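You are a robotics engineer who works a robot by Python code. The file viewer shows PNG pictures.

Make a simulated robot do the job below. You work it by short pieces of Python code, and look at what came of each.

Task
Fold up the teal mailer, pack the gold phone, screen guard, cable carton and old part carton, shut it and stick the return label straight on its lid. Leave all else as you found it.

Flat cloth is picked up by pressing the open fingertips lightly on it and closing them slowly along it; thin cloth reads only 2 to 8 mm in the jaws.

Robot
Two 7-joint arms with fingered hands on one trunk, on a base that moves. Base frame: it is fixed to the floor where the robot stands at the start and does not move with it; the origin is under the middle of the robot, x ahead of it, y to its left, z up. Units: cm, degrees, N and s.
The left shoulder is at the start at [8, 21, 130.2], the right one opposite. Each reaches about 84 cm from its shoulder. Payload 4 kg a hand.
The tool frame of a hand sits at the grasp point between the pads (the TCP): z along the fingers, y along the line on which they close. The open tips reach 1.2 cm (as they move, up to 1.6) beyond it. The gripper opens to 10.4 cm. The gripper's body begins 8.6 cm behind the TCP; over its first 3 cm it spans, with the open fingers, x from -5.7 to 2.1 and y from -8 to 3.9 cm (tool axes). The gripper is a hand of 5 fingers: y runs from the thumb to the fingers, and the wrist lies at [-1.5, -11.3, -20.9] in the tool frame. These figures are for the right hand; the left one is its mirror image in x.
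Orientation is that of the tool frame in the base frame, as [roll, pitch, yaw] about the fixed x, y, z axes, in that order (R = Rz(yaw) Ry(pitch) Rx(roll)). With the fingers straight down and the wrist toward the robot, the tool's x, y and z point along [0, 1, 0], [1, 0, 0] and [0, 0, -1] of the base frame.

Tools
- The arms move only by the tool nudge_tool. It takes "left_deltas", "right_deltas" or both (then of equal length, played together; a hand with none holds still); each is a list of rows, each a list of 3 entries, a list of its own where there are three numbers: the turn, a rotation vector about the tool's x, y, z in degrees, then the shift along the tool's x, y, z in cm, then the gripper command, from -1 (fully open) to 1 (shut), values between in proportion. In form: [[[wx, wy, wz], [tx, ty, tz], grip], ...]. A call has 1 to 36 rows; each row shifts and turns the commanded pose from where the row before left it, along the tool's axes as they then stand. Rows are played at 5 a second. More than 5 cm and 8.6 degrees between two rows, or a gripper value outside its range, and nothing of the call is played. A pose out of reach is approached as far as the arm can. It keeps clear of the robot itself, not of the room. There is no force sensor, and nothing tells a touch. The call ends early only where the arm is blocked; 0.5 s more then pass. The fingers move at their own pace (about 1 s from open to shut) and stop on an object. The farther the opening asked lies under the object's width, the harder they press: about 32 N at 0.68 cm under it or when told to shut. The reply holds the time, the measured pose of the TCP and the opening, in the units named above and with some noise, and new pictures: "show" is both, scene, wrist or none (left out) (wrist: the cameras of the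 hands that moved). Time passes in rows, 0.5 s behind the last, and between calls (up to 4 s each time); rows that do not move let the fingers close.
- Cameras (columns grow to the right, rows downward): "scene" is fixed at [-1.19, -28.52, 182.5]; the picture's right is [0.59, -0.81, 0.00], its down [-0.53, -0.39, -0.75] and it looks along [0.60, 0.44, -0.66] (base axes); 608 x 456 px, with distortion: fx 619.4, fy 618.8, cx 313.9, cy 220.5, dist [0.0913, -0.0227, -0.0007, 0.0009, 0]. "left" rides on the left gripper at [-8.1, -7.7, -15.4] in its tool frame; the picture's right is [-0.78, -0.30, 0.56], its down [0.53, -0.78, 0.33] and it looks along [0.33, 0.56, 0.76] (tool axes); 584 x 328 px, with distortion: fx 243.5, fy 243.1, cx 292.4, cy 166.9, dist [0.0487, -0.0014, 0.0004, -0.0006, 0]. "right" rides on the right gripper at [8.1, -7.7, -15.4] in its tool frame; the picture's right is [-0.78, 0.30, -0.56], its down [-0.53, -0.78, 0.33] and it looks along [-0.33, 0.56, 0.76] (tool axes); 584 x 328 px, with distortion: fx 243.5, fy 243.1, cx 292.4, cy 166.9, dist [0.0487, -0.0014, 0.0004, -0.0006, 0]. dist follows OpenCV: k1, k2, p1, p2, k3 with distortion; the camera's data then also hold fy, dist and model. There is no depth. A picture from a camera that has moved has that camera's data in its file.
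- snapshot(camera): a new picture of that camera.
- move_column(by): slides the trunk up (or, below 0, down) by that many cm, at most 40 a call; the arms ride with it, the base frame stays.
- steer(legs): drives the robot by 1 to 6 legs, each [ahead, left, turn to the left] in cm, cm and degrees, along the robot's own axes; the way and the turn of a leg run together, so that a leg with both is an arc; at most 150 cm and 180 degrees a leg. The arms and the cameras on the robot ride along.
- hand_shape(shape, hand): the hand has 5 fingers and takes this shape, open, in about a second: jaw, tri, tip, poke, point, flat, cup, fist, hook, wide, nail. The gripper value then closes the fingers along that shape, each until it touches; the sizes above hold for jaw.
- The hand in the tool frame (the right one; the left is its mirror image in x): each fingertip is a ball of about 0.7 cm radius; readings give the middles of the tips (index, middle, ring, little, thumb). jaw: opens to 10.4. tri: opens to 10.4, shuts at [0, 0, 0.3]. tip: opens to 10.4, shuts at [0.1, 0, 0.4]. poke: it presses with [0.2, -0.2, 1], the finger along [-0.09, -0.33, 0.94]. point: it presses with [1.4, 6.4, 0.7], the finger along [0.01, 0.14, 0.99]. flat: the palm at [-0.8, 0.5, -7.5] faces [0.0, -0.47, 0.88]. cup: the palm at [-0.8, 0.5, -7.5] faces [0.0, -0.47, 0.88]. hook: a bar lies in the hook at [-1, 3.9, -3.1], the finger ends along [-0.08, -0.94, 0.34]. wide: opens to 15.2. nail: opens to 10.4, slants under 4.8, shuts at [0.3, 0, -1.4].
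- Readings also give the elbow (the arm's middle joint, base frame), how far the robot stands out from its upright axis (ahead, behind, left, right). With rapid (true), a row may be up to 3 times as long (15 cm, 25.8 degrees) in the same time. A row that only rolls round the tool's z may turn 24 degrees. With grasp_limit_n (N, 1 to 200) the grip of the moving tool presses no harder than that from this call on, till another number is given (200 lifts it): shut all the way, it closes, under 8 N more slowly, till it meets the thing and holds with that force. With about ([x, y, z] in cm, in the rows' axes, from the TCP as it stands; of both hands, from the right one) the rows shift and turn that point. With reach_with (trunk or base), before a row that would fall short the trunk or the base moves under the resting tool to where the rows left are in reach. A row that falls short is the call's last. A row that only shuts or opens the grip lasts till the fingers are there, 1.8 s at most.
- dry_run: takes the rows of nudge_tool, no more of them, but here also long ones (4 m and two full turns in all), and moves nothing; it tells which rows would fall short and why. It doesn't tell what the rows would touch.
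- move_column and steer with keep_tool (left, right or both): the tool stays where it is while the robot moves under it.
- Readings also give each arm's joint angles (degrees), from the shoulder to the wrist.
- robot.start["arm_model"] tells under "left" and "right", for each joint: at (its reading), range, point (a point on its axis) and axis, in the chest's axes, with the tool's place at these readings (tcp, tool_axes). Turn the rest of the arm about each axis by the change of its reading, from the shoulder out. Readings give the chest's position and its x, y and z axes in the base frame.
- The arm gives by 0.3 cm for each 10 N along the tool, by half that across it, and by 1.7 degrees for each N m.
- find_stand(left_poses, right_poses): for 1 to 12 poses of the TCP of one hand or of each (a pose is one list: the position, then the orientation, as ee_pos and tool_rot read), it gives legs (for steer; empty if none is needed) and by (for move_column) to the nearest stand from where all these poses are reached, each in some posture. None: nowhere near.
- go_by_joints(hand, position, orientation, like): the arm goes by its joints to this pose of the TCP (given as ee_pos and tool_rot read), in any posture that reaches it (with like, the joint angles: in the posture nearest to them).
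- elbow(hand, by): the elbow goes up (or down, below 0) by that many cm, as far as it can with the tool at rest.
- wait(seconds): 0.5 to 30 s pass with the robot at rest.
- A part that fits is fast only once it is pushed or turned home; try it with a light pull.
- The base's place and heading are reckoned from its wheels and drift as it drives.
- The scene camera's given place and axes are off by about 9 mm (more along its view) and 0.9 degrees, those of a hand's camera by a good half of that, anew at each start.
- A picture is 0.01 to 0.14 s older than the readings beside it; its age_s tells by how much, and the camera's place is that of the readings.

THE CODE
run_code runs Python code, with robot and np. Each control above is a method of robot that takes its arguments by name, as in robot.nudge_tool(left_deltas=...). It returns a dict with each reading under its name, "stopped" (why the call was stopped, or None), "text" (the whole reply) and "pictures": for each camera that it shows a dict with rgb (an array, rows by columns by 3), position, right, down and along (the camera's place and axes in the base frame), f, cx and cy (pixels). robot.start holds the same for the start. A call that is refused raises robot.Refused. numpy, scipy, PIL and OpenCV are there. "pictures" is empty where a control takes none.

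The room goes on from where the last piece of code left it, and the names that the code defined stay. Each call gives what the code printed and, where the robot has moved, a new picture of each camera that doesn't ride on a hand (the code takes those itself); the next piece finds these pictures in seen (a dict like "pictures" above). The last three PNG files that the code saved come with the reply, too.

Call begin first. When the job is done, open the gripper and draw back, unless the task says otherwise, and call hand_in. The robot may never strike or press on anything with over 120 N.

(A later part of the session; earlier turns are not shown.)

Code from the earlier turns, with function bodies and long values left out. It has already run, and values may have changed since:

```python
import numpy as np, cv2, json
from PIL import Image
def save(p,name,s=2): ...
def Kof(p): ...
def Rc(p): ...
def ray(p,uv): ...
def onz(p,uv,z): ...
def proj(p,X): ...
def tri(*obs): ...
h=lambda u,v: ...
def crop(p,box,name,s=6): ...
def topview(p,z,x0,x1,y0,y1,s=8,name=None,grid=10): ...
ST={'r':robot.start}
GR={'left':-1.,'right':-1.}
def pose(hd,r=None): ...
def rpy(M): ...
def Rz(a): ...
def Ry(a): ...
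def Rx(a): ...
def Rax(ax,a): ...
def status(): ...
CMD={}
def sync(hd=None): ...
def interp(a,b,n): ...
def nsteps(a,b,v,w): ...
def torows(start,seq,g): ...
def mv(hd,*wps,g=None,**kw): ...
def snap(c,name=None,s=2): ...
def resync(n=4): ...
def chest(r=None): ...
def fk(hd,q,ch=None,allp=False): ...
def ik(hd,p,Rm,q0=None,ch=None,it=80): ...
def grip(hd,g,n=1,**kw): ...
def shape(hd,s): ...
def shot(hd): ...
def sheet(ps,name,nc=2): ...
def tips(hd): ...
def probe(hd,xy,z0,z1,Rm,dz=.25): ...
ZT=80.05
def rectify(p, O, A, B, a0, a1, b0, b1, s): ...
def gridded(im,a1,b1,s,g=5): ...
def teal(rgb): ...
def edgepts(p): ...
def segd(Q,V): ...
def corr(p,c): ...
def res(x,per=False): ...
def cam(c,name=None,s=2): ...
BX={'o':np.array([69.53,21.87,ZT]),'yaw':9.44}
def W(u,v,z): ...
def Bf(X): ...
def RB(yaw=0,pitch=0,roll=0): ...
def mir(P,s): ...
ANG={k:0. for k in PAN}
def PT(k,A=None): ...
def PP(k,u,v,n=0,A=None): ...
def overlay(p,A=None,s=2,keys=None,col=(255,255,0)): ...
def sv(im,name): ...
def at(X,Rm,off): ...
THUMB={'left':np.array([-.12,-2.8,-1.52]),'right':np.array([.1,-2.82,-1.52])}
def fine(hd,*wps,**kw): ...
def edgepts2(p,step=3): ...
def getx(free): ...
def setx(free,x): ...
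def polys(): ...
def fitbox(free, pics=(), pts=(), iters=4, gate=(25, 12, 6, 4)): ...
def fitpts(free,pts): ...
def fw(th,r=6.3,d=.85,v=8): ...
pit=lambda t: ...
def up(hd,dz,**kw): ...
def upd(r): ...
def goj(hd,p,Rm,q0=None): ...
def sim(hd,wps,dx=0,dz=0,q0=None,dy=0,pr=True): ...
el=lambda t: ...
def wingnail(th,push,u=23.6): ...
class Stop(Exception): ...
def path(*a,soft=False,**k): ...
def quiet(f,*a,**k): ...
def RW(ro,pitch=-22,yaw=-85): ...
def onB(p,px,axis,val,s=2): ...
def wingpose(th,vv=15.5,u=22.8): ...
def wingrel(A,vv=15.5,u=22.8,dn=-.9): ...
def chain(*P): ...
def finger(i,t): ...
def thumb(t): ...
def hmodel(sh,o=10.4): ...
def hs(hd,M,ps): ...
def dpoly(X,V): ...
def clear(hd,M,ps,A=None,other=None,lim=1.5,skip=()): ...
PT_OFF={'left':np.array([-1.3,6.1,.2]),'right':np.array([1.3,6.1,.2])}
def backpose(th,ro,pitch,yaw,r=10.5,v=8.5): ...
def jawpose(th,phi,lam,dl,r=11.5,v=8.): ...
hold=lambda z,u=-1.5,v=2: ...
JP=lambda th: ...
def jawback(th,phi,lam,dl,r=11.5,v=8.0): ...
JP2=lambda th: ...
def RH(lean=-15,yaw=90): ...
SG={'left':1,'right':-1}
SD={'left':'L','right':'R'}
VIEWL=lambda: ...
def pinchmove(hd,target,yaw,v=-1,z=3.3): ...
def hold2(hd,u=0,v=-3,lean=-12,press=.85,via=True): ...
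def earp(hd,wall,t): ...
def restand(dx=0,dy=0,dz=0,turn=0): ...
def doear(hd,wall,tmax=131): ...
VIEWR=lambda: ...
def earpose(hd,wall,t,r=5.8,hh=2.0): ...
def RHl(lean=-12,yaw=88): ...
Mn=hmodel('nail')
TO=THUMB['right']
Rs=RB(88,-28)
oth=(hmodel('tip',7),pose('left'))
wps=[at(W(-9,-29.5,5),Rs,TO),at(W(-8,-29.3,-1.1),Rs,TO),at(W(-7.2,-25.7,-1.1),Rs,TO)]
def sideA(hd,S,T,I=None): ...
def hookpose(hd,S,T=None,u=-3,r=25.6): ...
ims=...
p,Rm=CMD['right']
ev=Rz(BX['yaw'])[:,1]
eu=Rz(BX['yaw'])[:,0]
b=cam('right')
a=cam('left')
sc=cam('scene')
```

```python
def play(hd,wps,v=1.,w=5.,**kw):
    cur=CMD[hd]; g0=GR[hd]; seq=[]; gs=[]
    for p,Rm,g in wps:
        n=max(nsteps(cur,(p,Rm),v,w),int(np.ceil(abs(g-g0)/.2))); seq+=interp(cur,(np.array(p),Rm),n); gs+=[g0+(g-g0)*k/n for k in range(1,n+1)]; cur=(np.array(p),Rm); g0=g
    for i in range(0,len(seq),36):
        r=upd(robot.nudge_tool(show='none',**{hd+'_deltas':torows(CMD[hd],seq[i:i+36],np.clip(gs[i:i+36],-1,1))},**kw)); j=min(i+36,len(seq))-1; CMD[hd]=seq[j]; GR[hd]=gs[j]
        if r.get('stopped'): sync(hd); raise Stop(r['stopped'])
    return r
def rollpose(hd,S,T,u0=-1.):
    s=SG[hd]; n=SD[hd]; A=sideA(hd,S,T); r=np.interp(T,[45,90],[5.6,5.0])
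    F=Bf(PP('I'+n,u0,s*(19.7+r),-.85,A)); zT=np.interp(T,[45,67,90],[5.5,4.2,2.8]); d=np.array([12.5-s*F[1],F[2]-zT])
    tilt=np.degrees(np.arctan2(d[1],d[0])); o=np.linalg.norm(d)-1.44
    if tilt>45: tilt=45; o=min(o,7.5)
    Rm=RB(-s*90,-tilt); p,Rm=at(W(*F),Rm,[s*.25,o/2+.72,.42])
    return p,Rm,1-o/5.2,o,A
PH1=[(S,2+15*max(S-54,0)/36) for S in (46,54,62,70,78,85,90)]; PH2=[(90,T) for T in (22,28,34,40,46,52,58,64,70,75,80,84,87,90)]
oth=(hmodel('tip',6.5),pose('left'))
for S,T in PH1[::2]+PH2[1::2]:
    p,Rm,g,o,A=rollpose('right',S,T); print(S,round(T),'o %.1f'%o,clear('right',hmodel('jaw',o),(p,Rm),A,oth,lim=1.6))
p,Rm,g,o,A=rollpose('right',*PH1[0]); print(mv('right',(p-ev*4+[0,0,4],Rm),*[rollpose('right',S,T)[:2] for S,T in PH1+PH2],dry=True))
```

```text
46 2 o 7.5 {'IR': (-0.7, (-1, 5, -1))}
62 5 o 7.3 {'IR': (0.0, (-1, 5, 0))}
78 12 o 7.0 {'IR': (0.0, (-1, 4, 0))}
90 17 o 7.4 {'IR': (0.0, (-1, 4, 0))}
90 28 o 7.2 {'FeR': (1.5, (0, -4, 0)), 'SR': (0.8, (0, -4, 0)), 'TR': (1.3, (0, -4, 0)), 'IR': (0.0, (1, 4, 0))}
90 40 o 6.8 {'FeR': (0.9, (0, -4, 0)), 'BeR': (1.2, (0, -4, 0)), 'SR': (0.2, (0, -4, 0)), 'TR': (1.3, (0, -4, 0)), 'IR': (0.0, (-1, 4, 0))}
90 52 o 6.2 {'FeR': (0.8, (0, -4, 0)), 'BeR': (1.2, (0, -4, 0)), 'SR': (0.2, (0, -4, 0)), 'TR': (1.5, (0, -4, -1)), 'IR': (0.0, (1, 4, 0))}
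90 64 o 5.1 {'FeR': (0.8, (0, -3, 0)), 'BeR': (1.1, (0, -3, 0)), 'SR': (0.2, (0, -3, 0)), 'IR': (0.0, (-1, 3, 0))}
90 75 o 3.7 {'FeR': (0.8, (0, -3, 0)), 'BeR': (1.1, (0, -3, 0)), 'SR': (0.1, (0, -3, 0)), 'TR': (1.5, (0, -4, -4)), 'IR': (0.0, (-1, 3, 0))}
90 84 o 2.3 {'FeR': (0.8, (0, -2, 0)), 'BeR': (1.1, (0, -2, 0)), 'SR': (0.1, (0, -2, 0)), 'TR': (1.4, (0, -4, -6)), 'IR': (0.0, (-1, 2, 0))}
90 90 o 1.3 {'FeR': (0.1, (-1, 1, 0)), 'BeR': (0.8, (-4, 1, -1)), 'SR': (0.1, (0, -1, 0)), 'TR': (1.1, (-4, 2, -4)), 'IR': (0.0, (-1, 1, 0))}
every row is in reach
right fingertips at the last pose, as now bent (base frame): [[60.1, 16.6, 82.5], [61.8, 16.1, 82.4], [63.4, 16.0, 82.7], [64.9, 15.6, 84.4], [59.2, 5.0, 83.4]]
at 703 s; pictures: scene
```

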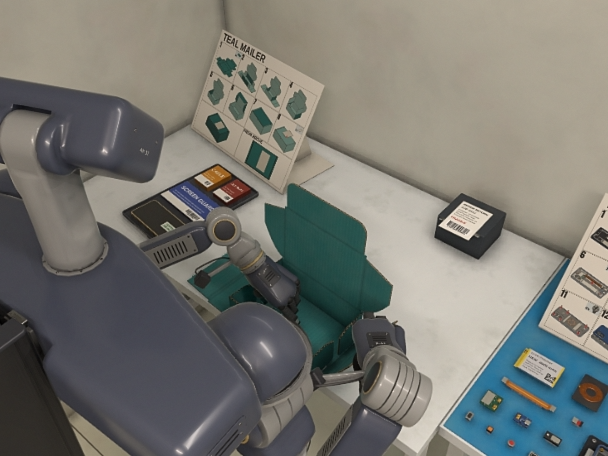

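```python
p,Rm,g,o,A=rollpose('right',*PH1[0])
quiet(fine,'right',(p-ev*5+[0,0,6],Rm),(p-ev*3,Rm),g=g); status()
ims=[]
def rollrun(hd,L,**kw):
    play(hd,[rollpose(hd,S,T)[:3] for S,T in L],**kw); A=rollpose(hd,*L[-1])[4]; n=SD[hd]; ks=['I'+n,'S'+n,'base','Fe'+n,'Be'+n]
    print(L[-1],ST['r'][hd+'_opening'],ST['r'][hd+'_fingertips'][1],ST['r'][hd+'_fingertips'][4],pose(hd)[0]-CMD[hd][0])
    return [overlay(cam(c),A,s=1,keys=ks) for c in ('right','left')]
ims+=rollrun('right',PH1+PH2[:1]); ims+=rollrun('right',PH2[1:3]); ims+=rollrun('right',PH2[3:5])
sheet(ims,'a.png',2)
```

```text
left [62.71, 25.5, 81.42] [179.9, -12.7, -4.7] tip open 6.3 q [45.3, 30.6, -74.1, 95.4, 57.5, -74.4, -66.0] elb [36.8, 54.12, 93.88]
right [57.74, -5.89, 86.96] [134.7, 0.1, 172.6] jaw open 7.77 q [80.5, 35.4, -62.9, 65.6, 111.1, -107.5, -98.6] elb [28.85, -15.99, 95.16]
base [19.76, 21.61, -0.1] chest [19.95, 21.09, 120.06] t 707.2
(90, 22) 7.15 [-1.09, 4.35, 0.36] [-0.01, -4.42, 0.22] [ 0.07 -0.26  0.13]
(90, 34) 6.96 [-1.06, 4.27, 0.38] [0.01, -4.41, 0.29] [ 0.14 -0.05  0.08]
(90, 46) 6.51 [-1.05, 3.95, 0.36] [-0.05, -4.05, 0.23] [ 0.17 -0.06  0.09]
at 714 s; pictures: scene, a.png
```

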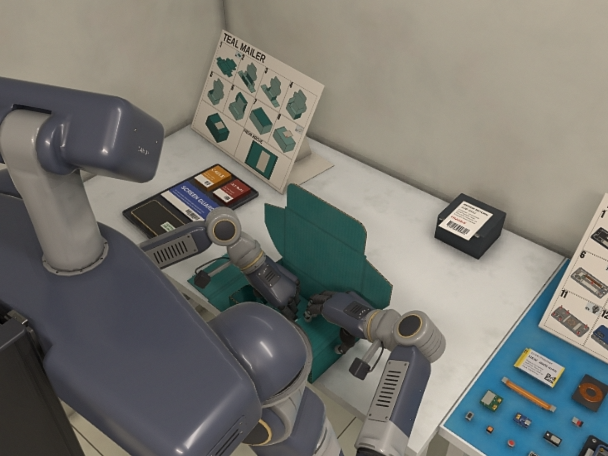

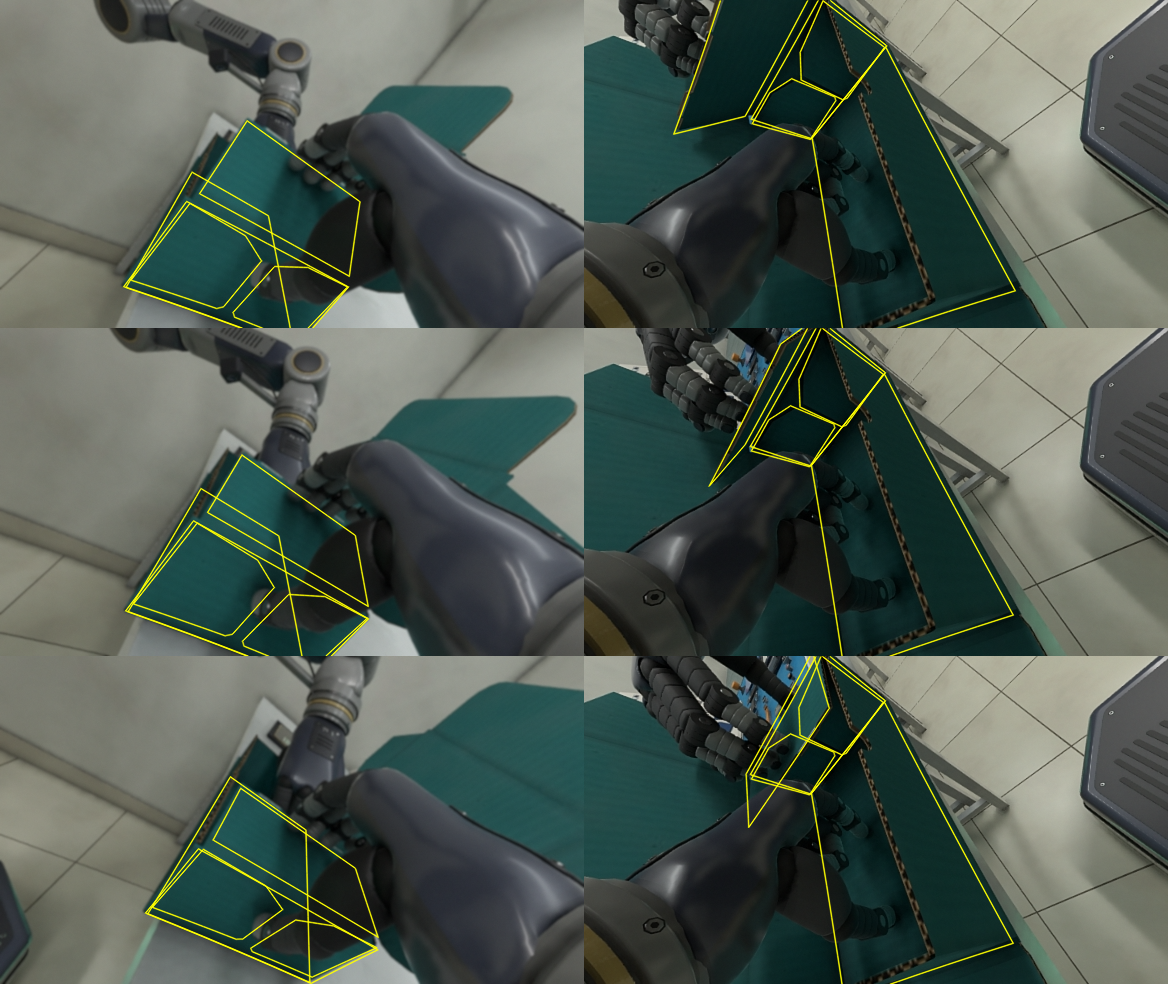

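```python
ims=[]
ims+=rollrun('right',PH2[5:7],v=.7); ims+=rollrun('right',PH2[7:9],v=.7); ims+=rollrun('right',PH2[9:11],v=.7)
sheet(ims,'a.png',2)
```

```text
(90, 58) 5.79 [-1.1, 3.58, 0.36] [0.03, -3.65, 0.3] [ 0.17 -0.09  0.16]
(90, 70) 4.16 [-1.09, 2.89, 0.4] [-0.02, -2.71, 0.27] [ 0.23 -0.08  0.17]
(90, 80) 3.21 [-1.1, 2.05, 0.33] [0.04, -1.89, 0.26] [ 0.25 -0.2   0.23]
at 718 s; pictures: scene, a.png
```

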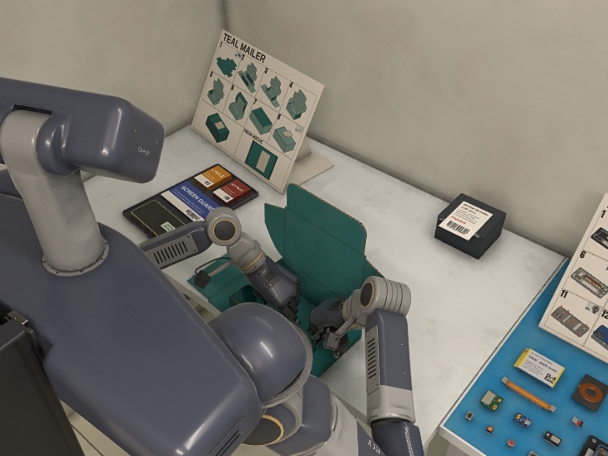

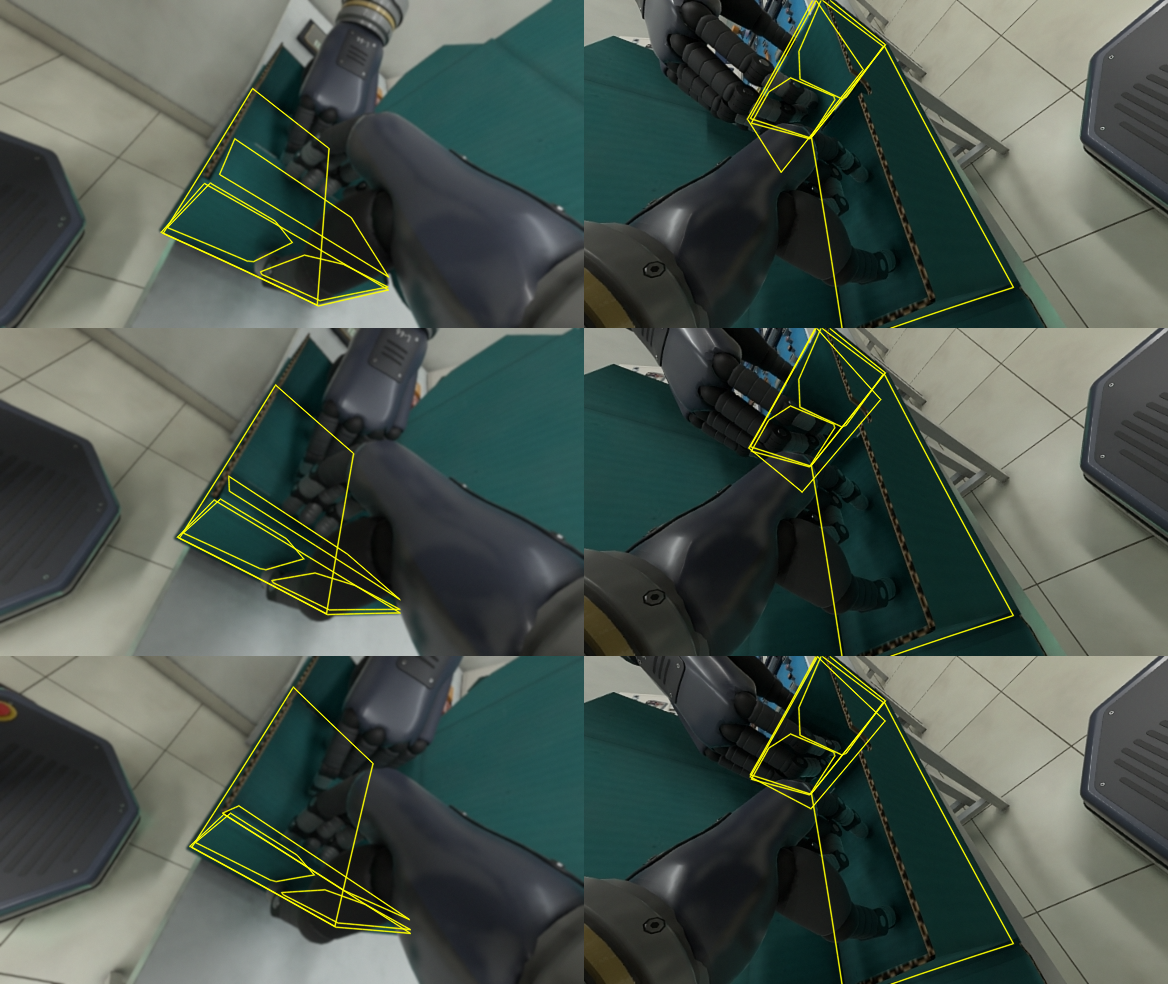

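```python
ims=rollrun('right',PH2[11:],v=.5,grasp_limit_n=22)
for g in (.85,1): r=grip('right',g,2); print(r['right_opening'],r['right_fingertips'],Bf(tips('right')[[1,4]]).ravel())
a=cam('left'); b=cam('right'); sheet([np.array(Image.fromarray(x['rgb']).resize((1168,656),Image.LANCZOS)) for x in (a,b)],'a.png',1)
```

```text
(90, 90) 2.37 [-1.05, 1.91, 0.24] [-0.02, -1.41, 0.21] [0.34 0.27 0.53]
2.38 [[0.6, 1.79, 0.26], [-1.05, 1.91, 0.24], [-2.73, 1.79, -0.06], [-4.29, 1.67, -1.25], [-0.02, -1.41, 0.21]] [  0.07  -8.91   3.31  -0.95 -12.22   3.52]
2.38 [[0.6, 1.79, 0.26], [-1.05, 1.91, 0.24], [-2.73, 1.79, -0.06], [-4.29, 1.67, -1.25], [-0.02, -1.41, 0.21]] [  0.08  -8.92   3.31  -0.95 -12.23   3.52]
at 721 s; pictures: scene, a.png
```

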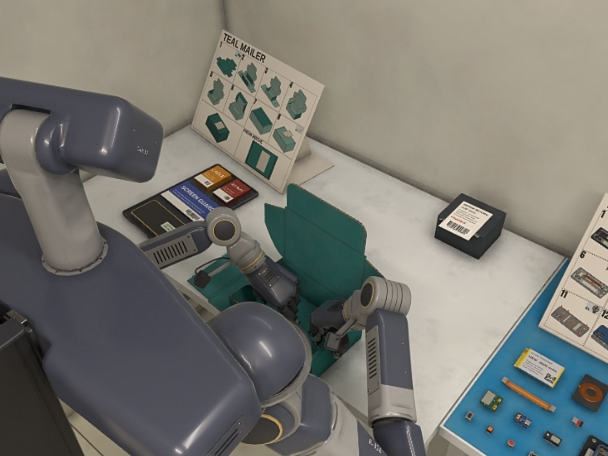

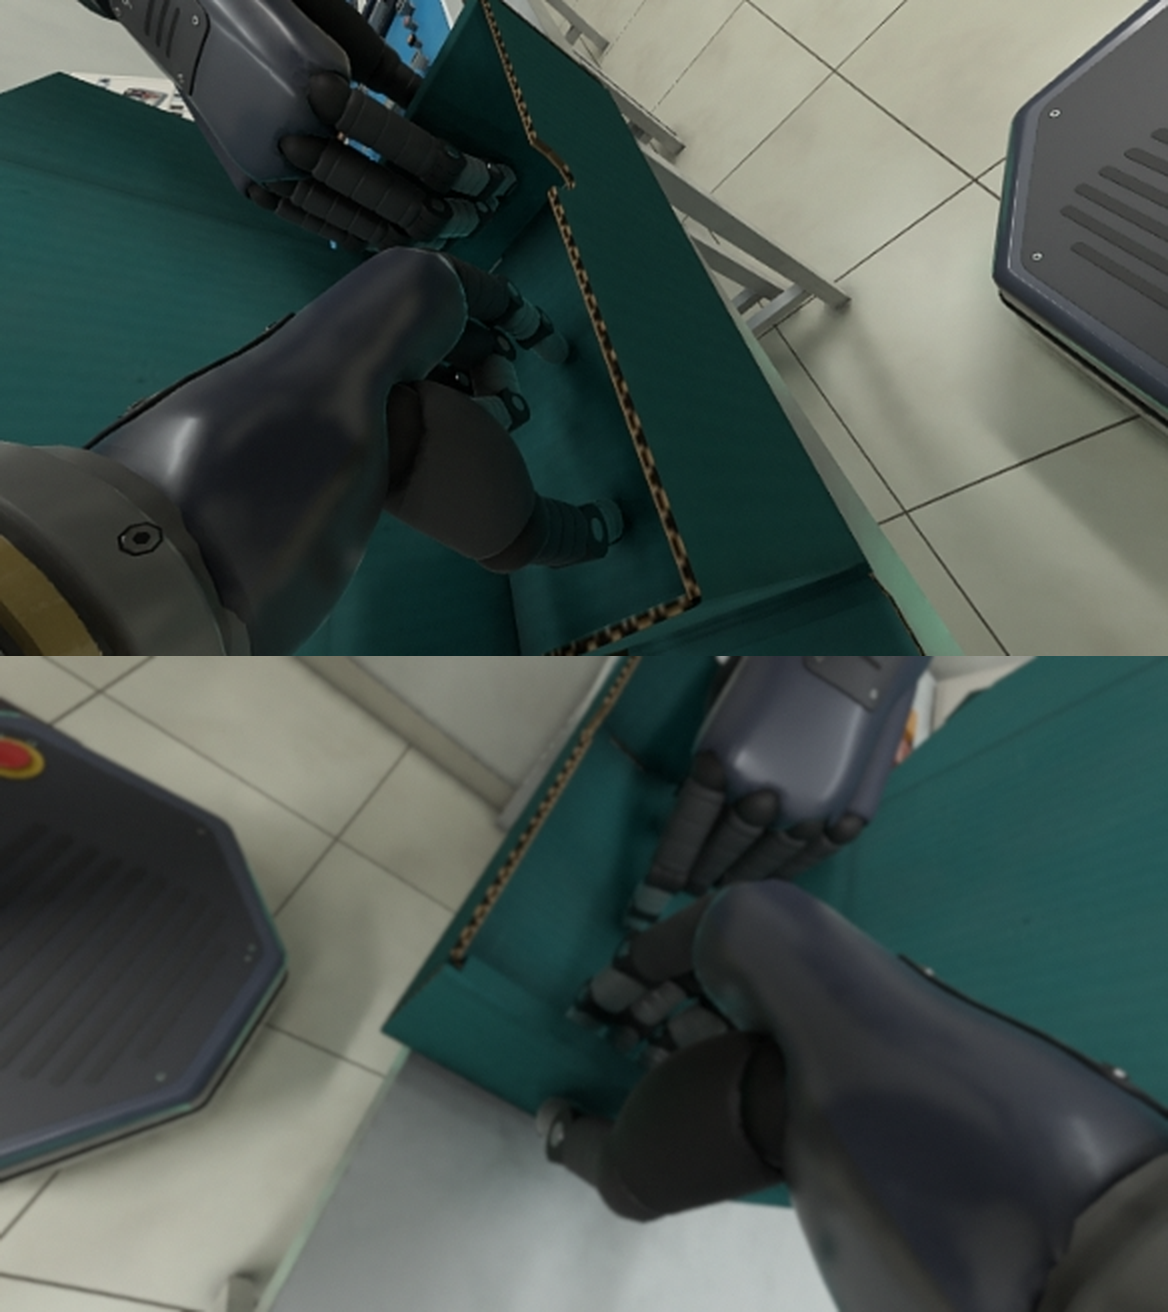

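```python
def rep(hd): r=ST['r']; print('open',r[hd+'_opening'],r[hd+'_fingertips'][1],r[hd+'_fingertips'][4],Bf(tips(hd)[[1,4]]).ravel(),pose(hd)[0]-CMD[hd][0])
p,Rm=CMD['right']; p=p+[0,0,.45]+ev*.15; quiet(mv,'right',(p,Rm),v=.25); rep('right')
for dt in (5,10,15):
    R2=Rm@Rx(0) ; R2=Rax(eu,dt)@Rm; quiet(mv,'right',(p,R2),w=2.5); rep('right')
```

```text
open 2.28 [-1.05, 1.91, 0.24] [-0.04, -1.5, 0.19] [  0.06  -9.     3.37  -0.94 -12.4    3.64] [0.28 0.04 0.16]
open 2.21 [-1.11, 1.78, 0.29] [-0.02, -1.47, 0.07] [  0.1   -9.16   3.39  -0.97 -12.42   3.54] [ 0.25 -0.01  0.07]
open 1.87 [-1.06, 1.63, 0.26] [0.01, -1.29, 0.12] [ -0.06  -9.45   3.63  -1.12 -12.37   3.47] [ 0.12 -0.15  0.15]
open 1.91 [-1.08, 1.47, 0.32] [0.02, -1.15, 0.12] [  0.05  -9.61   3.63  -1.05 -12.22   3.32] [ 0.2  -0.17  0.09]
at 724 s; pictures: scene
```

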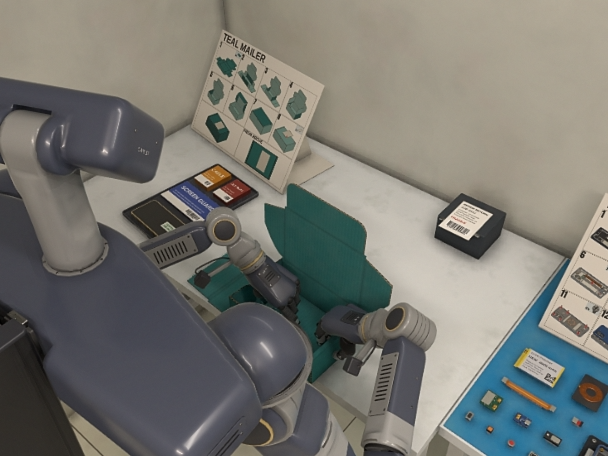

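```python
for dt in (8,0,-6):
    quiet(mv,'right',(p,Rax(eu,dt)@Rm),w=3); rep('right')
quiet(mv,'right',(p,Rm),w=3); rep('right')
a=cam('left')
grip('right',.35,2); rep('right')
b=cam('left'); c=cam('right')
big=lambda x,s=2:np.array(Image.fromarray(x['rgb']).resize((x['rgb'].shape[1]*s,x['rgb'].shape[0]*s),Image.LANCZOS))
def gam(im,g=.65): return (255*(im/255.)**g).astype('u1')
sheet([gam(big(a,4))[:700,700:1300],gam(big(b,4))[:700,700:1300]],'a.png',2); sv(gam(big(c)),'b.png')
```

```text
open 1.53 [-1.12, 1.18, 0.18] [0.0, -1.1, 0.23] [  0.11  -9.88   3.59  -1.   -12.15   3.37] [ 0.23 -0.13  0.11]
open 1.29 [-1.08, 1.03, 0.19] [0.03, -1.16, 0.19] [ -0.05 -10.1    3.45  -1.16 -12.29   3.59] [ 0.1  -0.16  0.13]
open 0.94 [-1.11, 0.83, 0.16] [-0.06, -1.08, 0.15] [  0.07 -10.29   3.34  -0.98 -12.17   3.68] [ 0.2  -0.14  0.07]
open 0.81 [-1.09, 0.96, 0.22] [-0.01, -1.02, 0.16] [  0.03 -10.19   3.38  -1.05 -12.15   3.59] [ 0.17 -0.18  0.1 ]
open 3.47 [-1.13, 2.48, 0.31] [0.06, -2.5, 0.28] [  0.15  -8.48   3.12  -1.05 -13.45   3.49] [0.27 0.   0.03]
at 731 s; pictures: scene, a.png, b.png
```

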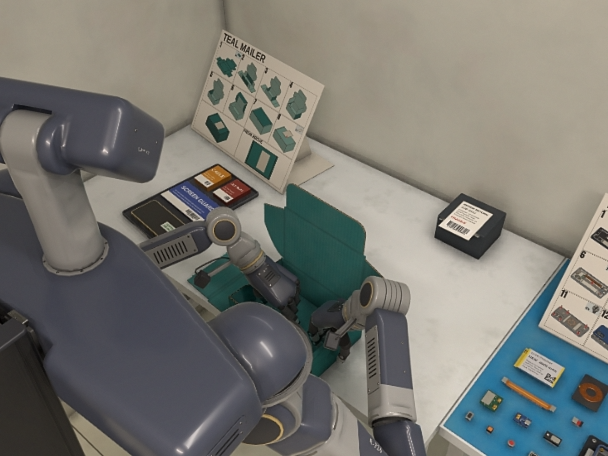

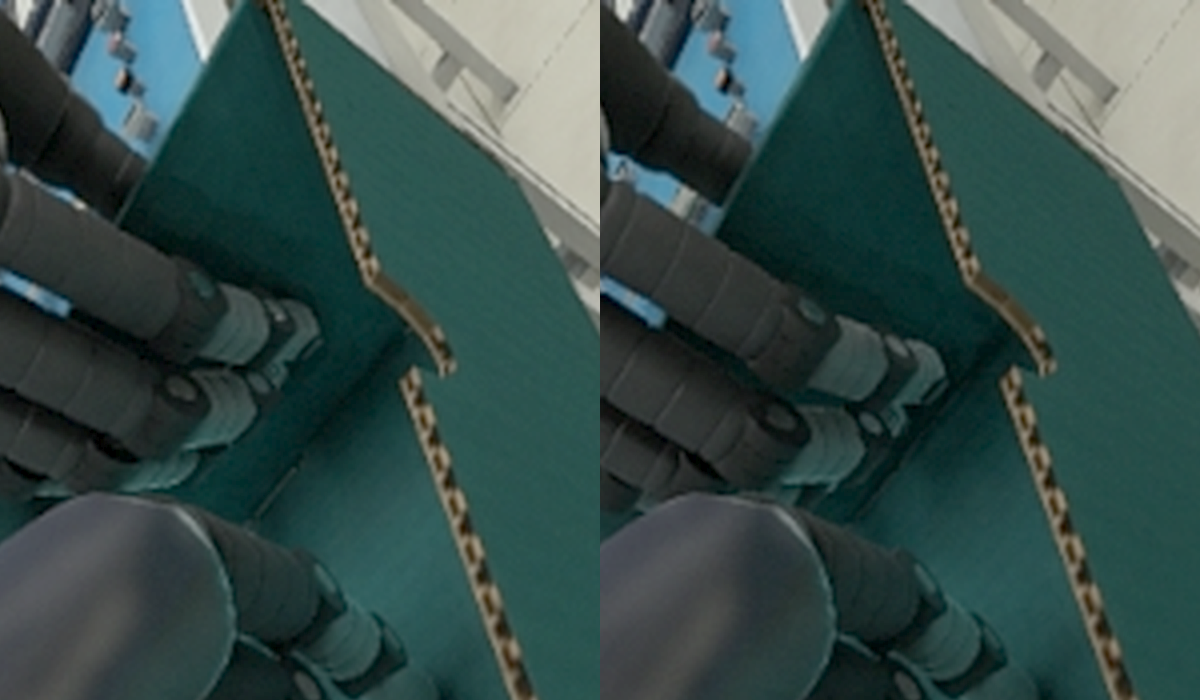

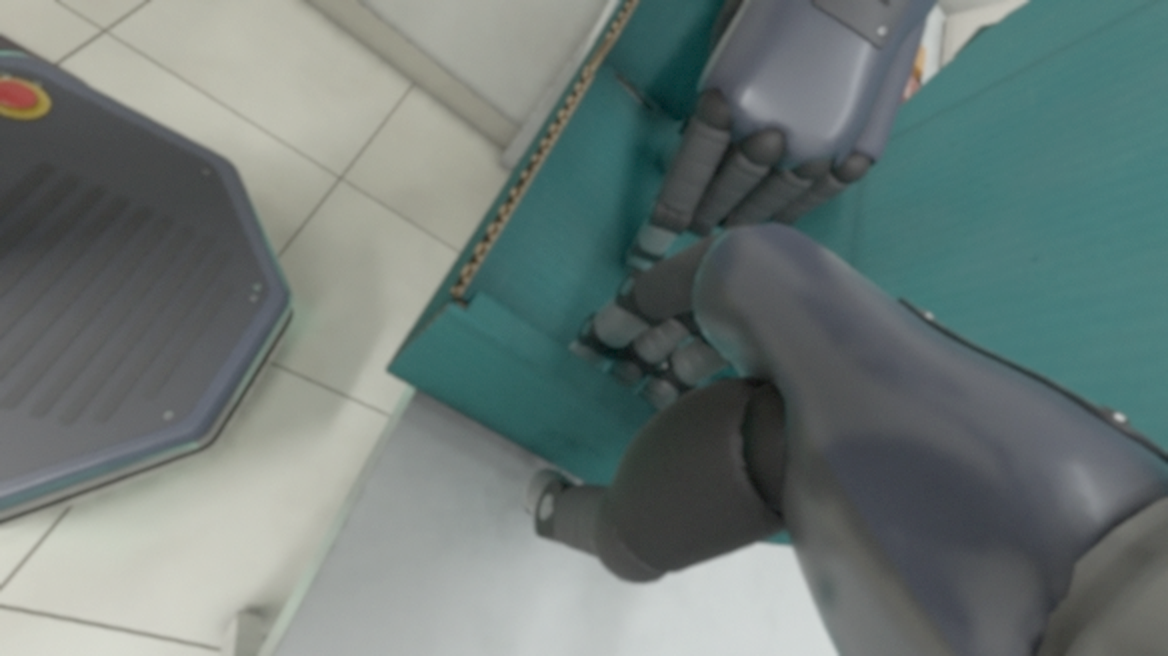

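```python
p,Rm=CMD['right']; quiet(mv,'right',(p+[0,0,8],Rm),v=1.5); quiet(mv,'right',(W(-6,-16,14),RB(60,5)),v=2)
ANG.update(SR=90,TR=90,IR=90,FeR=90,BeR=90,F=89)
b=cam('right'); a=cam('left'); sc=cam('scene')
sheet([gam(overlay(b,keys=['SR','TR','IR','F','B'])),gam(big(b))],'a.png',1); sv(gam(big(a,4))[:800,600:1500],'b.png')
```

```text
at 734 s; pictures: scene, a.png, b.png
```

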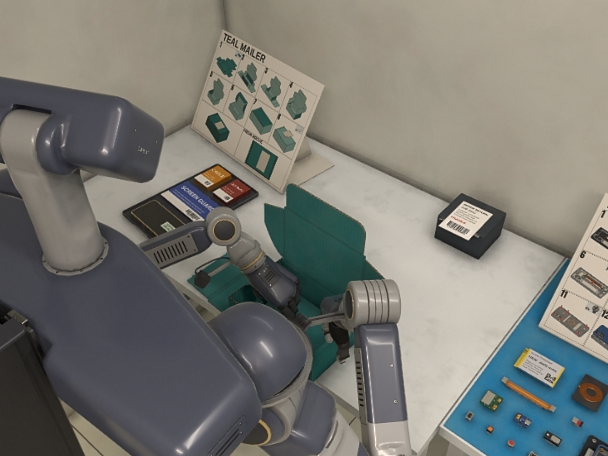

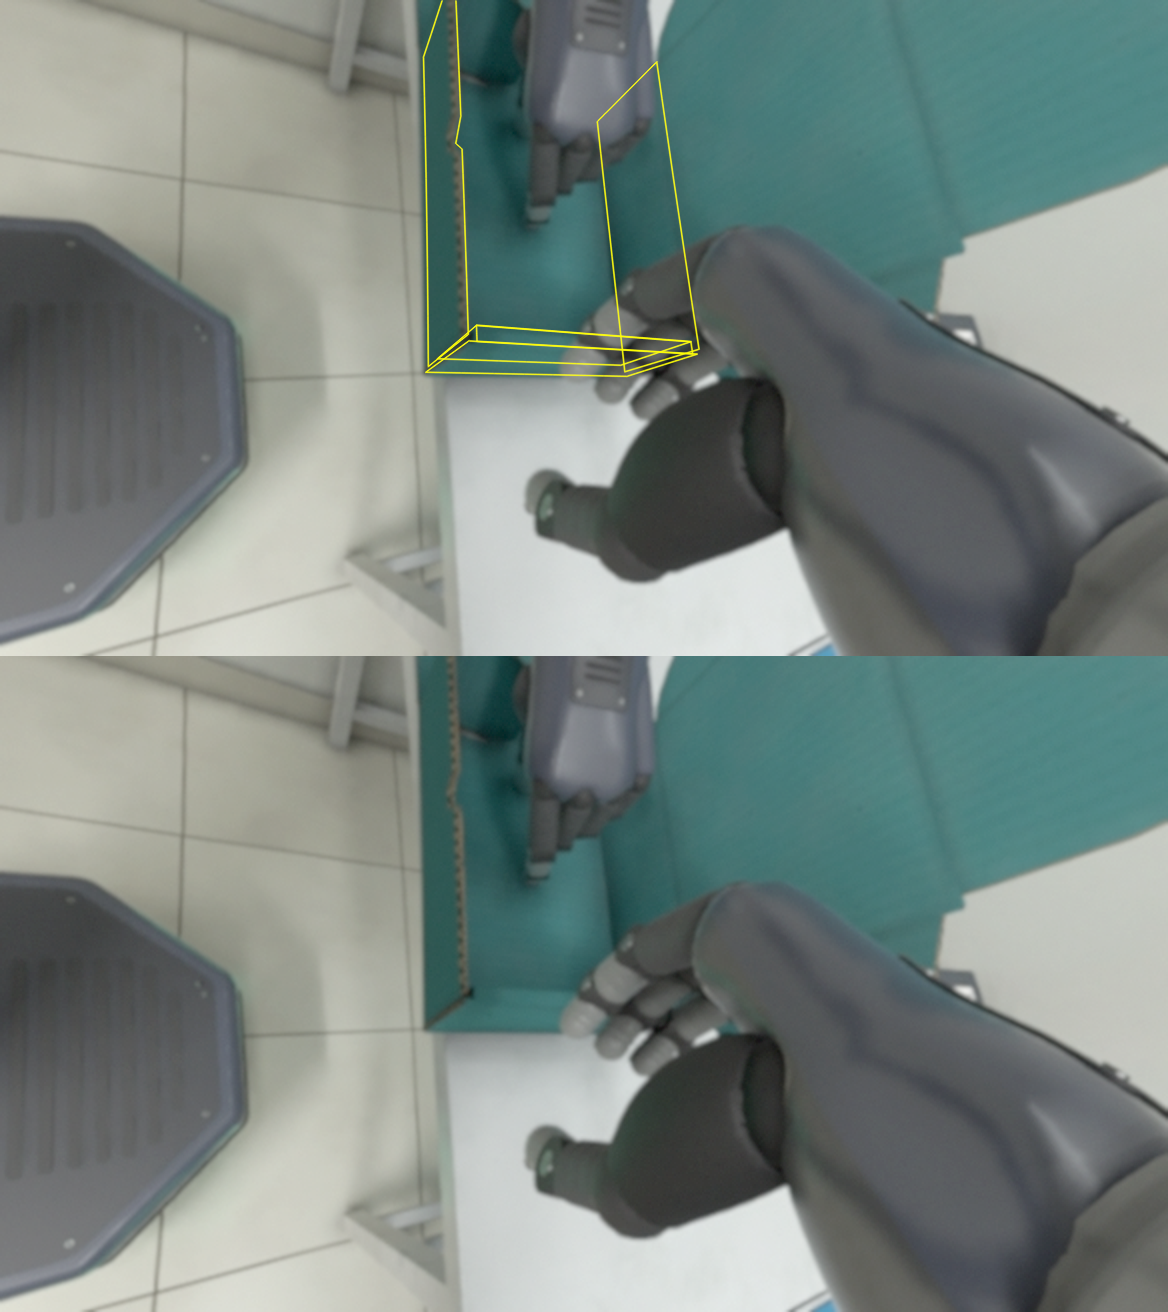

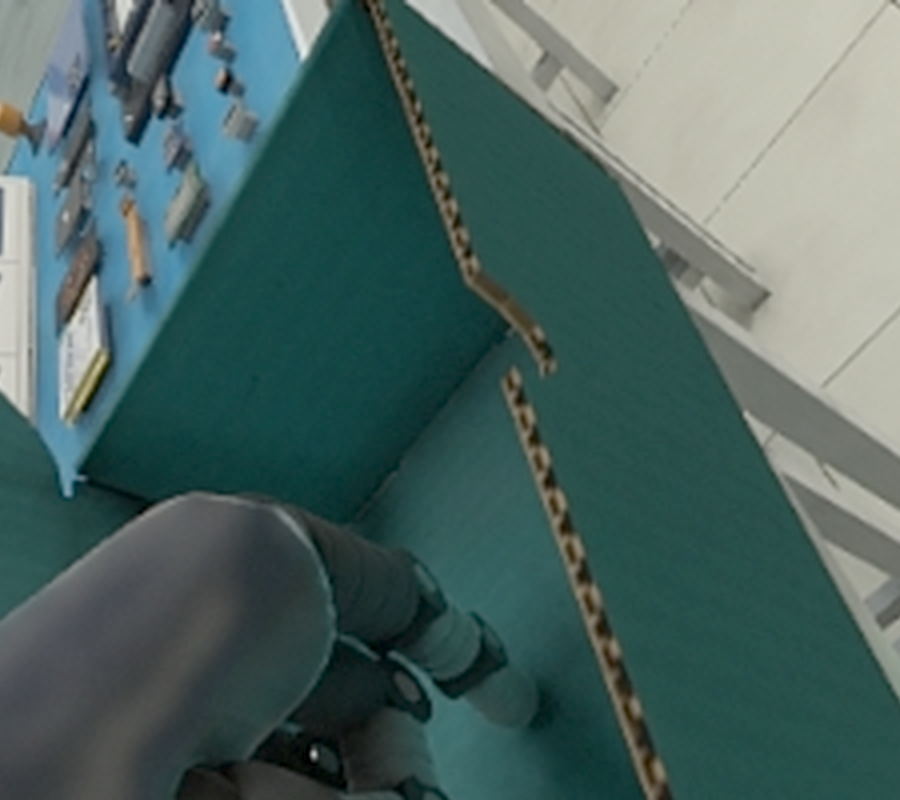

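```python
up('left',2.5,v=.8); quiet(mv,'left',(W(-1.5,5,12),RHl(-12,80)),VIEWL(),v=2)
def wallmove(hd,target,yaw,z=3.6,u=-1.):
    s=SG[hd]; pz=lambda zz:(W(u,s*11.1,zz),RB(-s*90,0))
    quiet(fine,hd,pz(11),g=.25); quiet(mv,hd,pz(z),v=1.5)
    r=grip(hd,1,1,grasp_limit_n=12); print('opening',r[hd+'_opening'])
    o0,y0=BX['o'].copy(),BX['yaw']; wps=[]
    for k in np.linspace(0,1,7)[1:]:
        BX['o']=o0+(np.array([*target,ZT])-o0)*k; BX['yaw']=y0+(yaw-y0)*k; wps.append(pz(z))
    quiet(mv,hd,*wps,v=.8,w=2.5); grip(hd,.25,1); quiet(mv,hd,pz(12),v=2)
wallmove('right',(61,22.3),4)
a=cam('left'); ANG.update(SR=88); fitbox(['x','y','yaw','B','lid','WL'],[a],gate=(25,12,6,4)); sv(overlay(a),'a.png')
```

```text
left at [62.88 25.56 83.36] err [ 0.18 -0.16  0.16] ang 0.3 open 6.91
opening 0.36
{'x': 62.43, 'y': 22.08, 'yaw': -6.09, 'B': 86.72, 'lid': 0.67, 'WL': -2.39} n [181] med 0.32 pts []
at 750 s; pictures: scene, a.png
```

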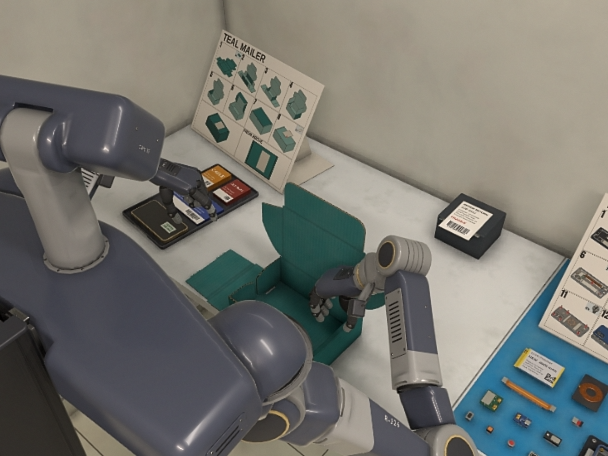

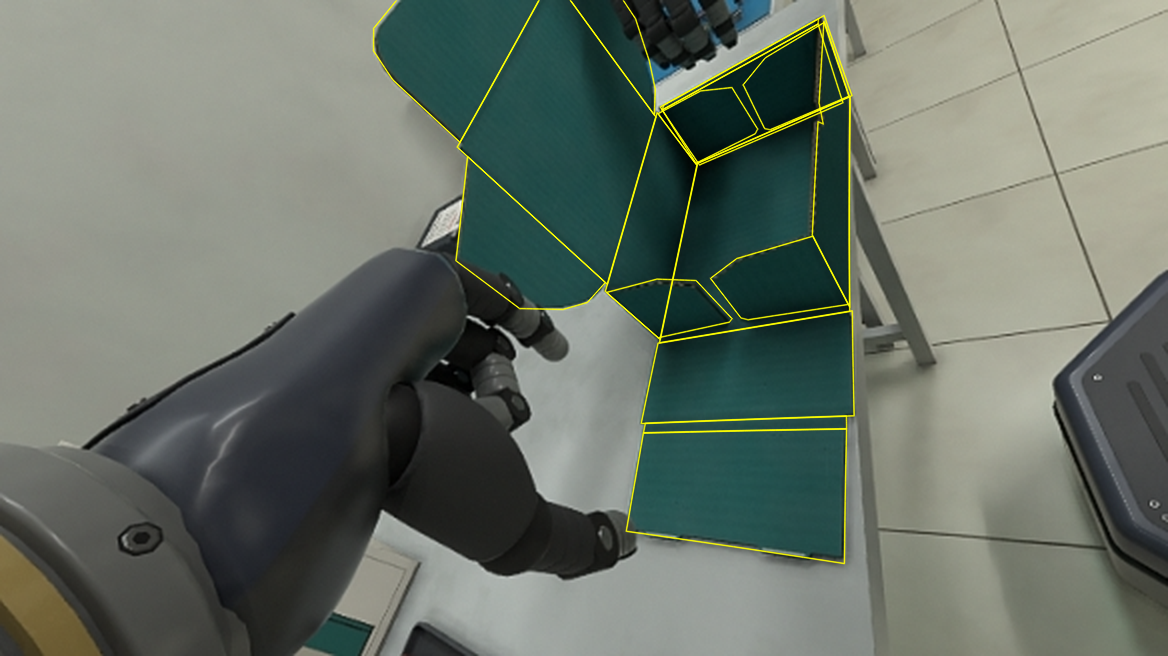

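```python
shape('left','point'); PO=PT_OFF['left']; R2=RB(-80,0)
quiet(mv,'right',(W(-3,-18,15),RB(70,0)))
quiet(fine,'left',at(W(-4,12,12),R2,PO),at(W(-4.5,8.8,6.6),R2,PO))
quiet(mv,'left',at(W(-6.4,8.8,6.6),R2,PO),at(W(-9.6,8.8,6.6),R2,PO),v=.6); quiet(mv,'left',at(W(-7.5,8.8,6.8),R2,PO),at(W(-7,9,12),R2,PO),v=1.5)
BX['o'][0]-=1.8; BX['yaw']+=7; quiet(mv,'left',VIEWL())
a=cam('left'); fitbox(['x','y','yaw','B','lid','WL'],[a],gate=(25,12,6,4)); sv(overlay(a),'a.png')
```

```text
{'x': 60.42, 'y': 22.92, 'yaw': -0.39, 'B': 86.32, 'lid': 1.42, 'WL': 1.47} n [179] med 0.27 pts []
at 761 s; pictures: scene, a.png
```

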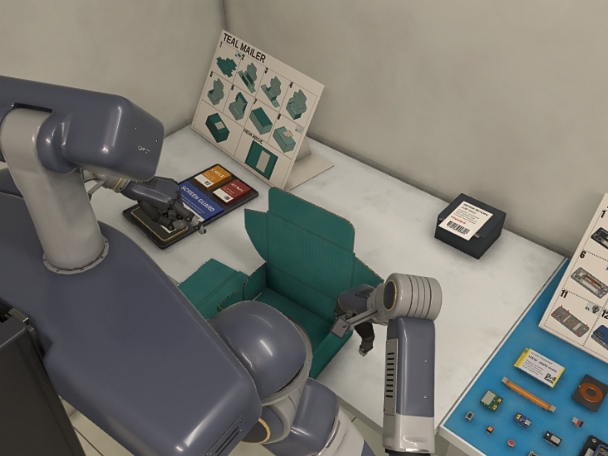

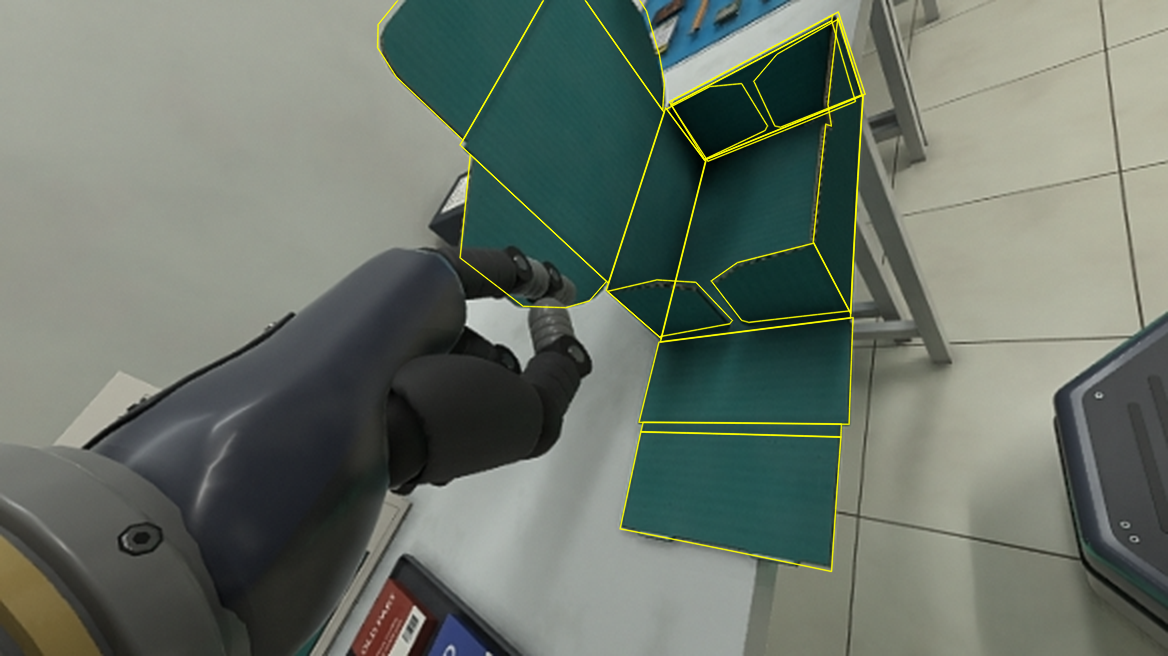

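```python
print(onB(a,(757,560),2,0))
shape('right','tip'); grip('right',-.35,1,grasp_limit_n=200)
quiet(fine,'right',(W(-1,-5,12),RH(-12,88)),(W(0,-4.3,9),RH(-12,88)),(W(0,-4.3,2.4),RH(-12,88))); mv('right',(W(0,-4.3,.6),RH(-12,88)),v=.7)
shape('left','nail'); grip('left',.2,2); TO=THUMB['left']; Rs=RB(-88,-28); oth=(hmodel('tip',6.6),pose('right'))
wps=[at(W(-8,29.5,6),Rs,TO),at(W(-7,29.3,-1.1),Rs,TO),at(W(-5.4,25.7,-1.1),Rs,TO)]
for w_ in wps: print(clear('left',Mn,w_,None,oth,skip=('table',),lim=3))
print(mv('left',*wps,*[hookpose('left',S)[0] for S in (7,20,40,60,75,90)],dry=True))
quiet(fine,'left',*wps[:2]); quiet(mv,'left',wps[2],v=1); quiet(mv,'left',at(W(-5.4,25.7,1.1),Rs,TO),v=.5)
quiet(mv,'left',hookpose('left',8)[0],v=.8)
ims=[]
for Ss in ((14,20,28,36,44),(52,60,68),(76,83,90)):
    quiet(mv,'left',*[hookpose('left',S)[0] for S in Ss],v=1); A=hookpose('left',Ss[-1])[1]
    ims+=[overlay(cam(c),A,s=1,keys=['IL','SL','base','WL']) for c in ('left','right')]; f=ST['r']['left_fingertips'][4]; print(f)
    if np.linalg.norm(f-TO)>.7: print('loaded'); break
sheet(ims,'a.png',2)
```

```text
[-2.99 27.15  0.  ]
right at [60.33 18.83 81.4 ] err [-0.06  0.21  0.75] ang 0.2 open 6.76
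{}
{'IL': (0.4, (0, 3, -1))}
{'SL': (1.3, (0, 4, -2)), 'TL': (0.8, (0, 3, -1)), 'IL': (0.4, (0, -5, -4)), 'tray': (2.8, (2, -6, -15))}
every row is in reach
left fingertips at the last pose, as now bent (base frame): [[57.6, 25.9, 93.8], [58.6, 29.2, 97.0], [60.2, 29.5, 97.8], [61.3, 29.7, 98.5], [57.6, 31.6, 93.7]]
[-0.16, -2.91, -1.58]
[-0.25, -2.91, -1.51]
[-0.25, -2.91, -1.51]
at 786 s; pictures: scene, a.png
```

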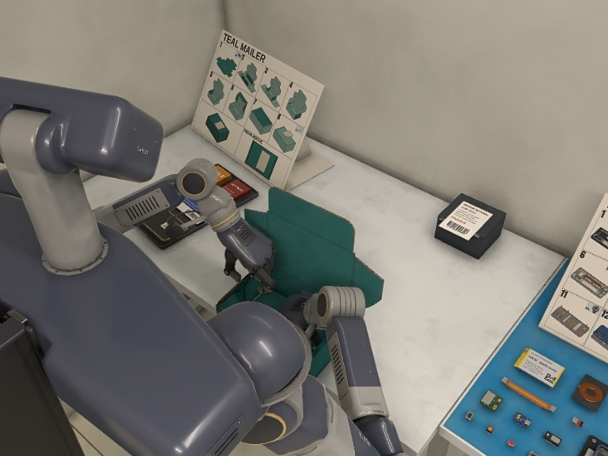

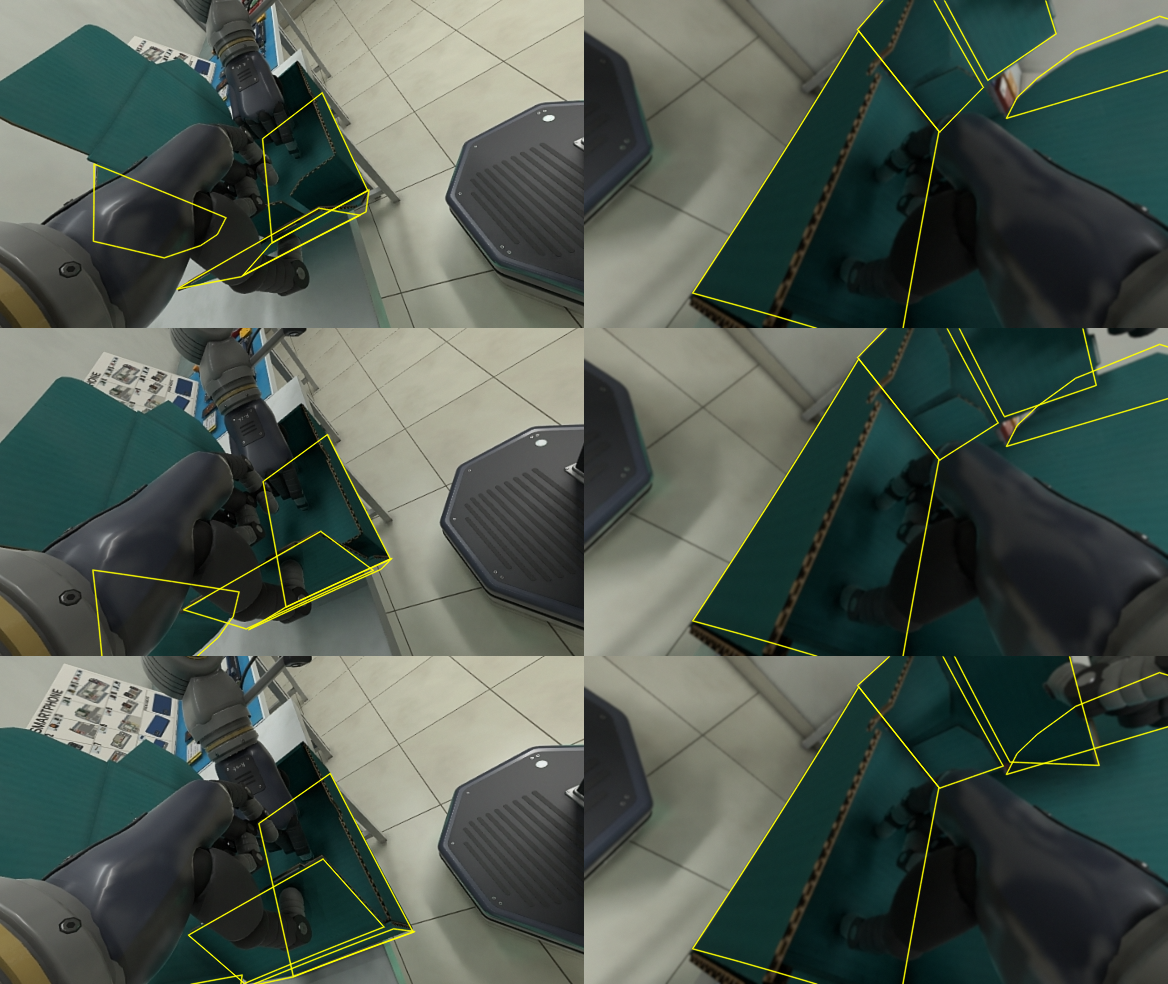

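```python
quiet(mv,'left',*[hookpose('left',90-38*k,17.4*(1-k))[0] for k in (.25,.5,.75,1)],v=1.2)
p,Rm=CMD['left']; ev=Rz(BX['yaw'])[:,1]; eu=Rz(BX['yaw'])[:,0]
quiet(mv,'left',(p+ev*2+[0,0,2.5],Rm),(p+ev*3+[0,0,7],Rm),(W(-7,26,20),RB(-50,-15)),v=2)
shape('left','jaw'); ANG.update(SL=54,TL=2,IL=2); a=cam('left'); fitbox(['x','y','yaw','B','SL','IL'],[a],gate=(15,8,5,4)); sv(overlay(a),'b.png')
for S,T in PH1[::3]+PH2[1::4]:
    p,Rm,g,o,A=rollpose('left',S,T); print(S,round(T),clear('left',hmodel('jaw',o),(p,Rm),A,oth,lim=3,skip=('FeL','BeL','SL','TL','IL')))
p,Rm,g,o,A=rollpose('left',*PH1[0]); t=mv('left',(p+ev*5+[0,0,6],Rm),(p+ev*3,Rm),*[rollpose('left',S,T)[:2] for S,T in PH1+PH2],dry=True); print(t)
if t.startswith('every'):
    quiet(fine,'left',(p+ev*5+[0,0,6],Rm),(p+ev*3,Rm),g=g)
    ims=rollrun('left',PH1+PH2[:1]); ims+=rollrun('left',PH2[1:5]); sheet(ims,'a.png',2)
```

```text
{'x': 60.47, 'y': 22.76, 'yaw': -0.72, 'B': 85.86, 'SL': 57.28, 'IL': 2.0} n [86] med 0.25 pts []
46 2 {'table': (2.9, (0, -4, 0))}
70 9 {}
90 17 {}
90 28 {}
90 52 {}
90 75 {'base': (2.8, (-1, 3, 0)), 'hand': (3.0, (1, 5, -3))}
90 90 {'base': (1.6, (-1, 1, 0)), 'table': (1.9, (-1, 1, 0))}
every row is in reach
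left fingertips at the last pose, as now bent (base frame): [[58.6, 28.0, 82.7], [60.3, 27.8, 82.6], [62.0, 27.7, 83.0], [63.5, 27.8, 84.9], [59.4, 39.6, 83.7]]
(90, 22) 7.19 [1.1, 4.26, 0.44] [-0.06, -4.39, 0.33] [ 0.23 -0.26 -0.02]
(90, 46) 6.16 [1.11, 3.97, 0.41] [-0.07, -3.93, 0.26] [ 0.14 -0.25  0.09]
at 804 s; pictures: scene, b.png, a.png
```

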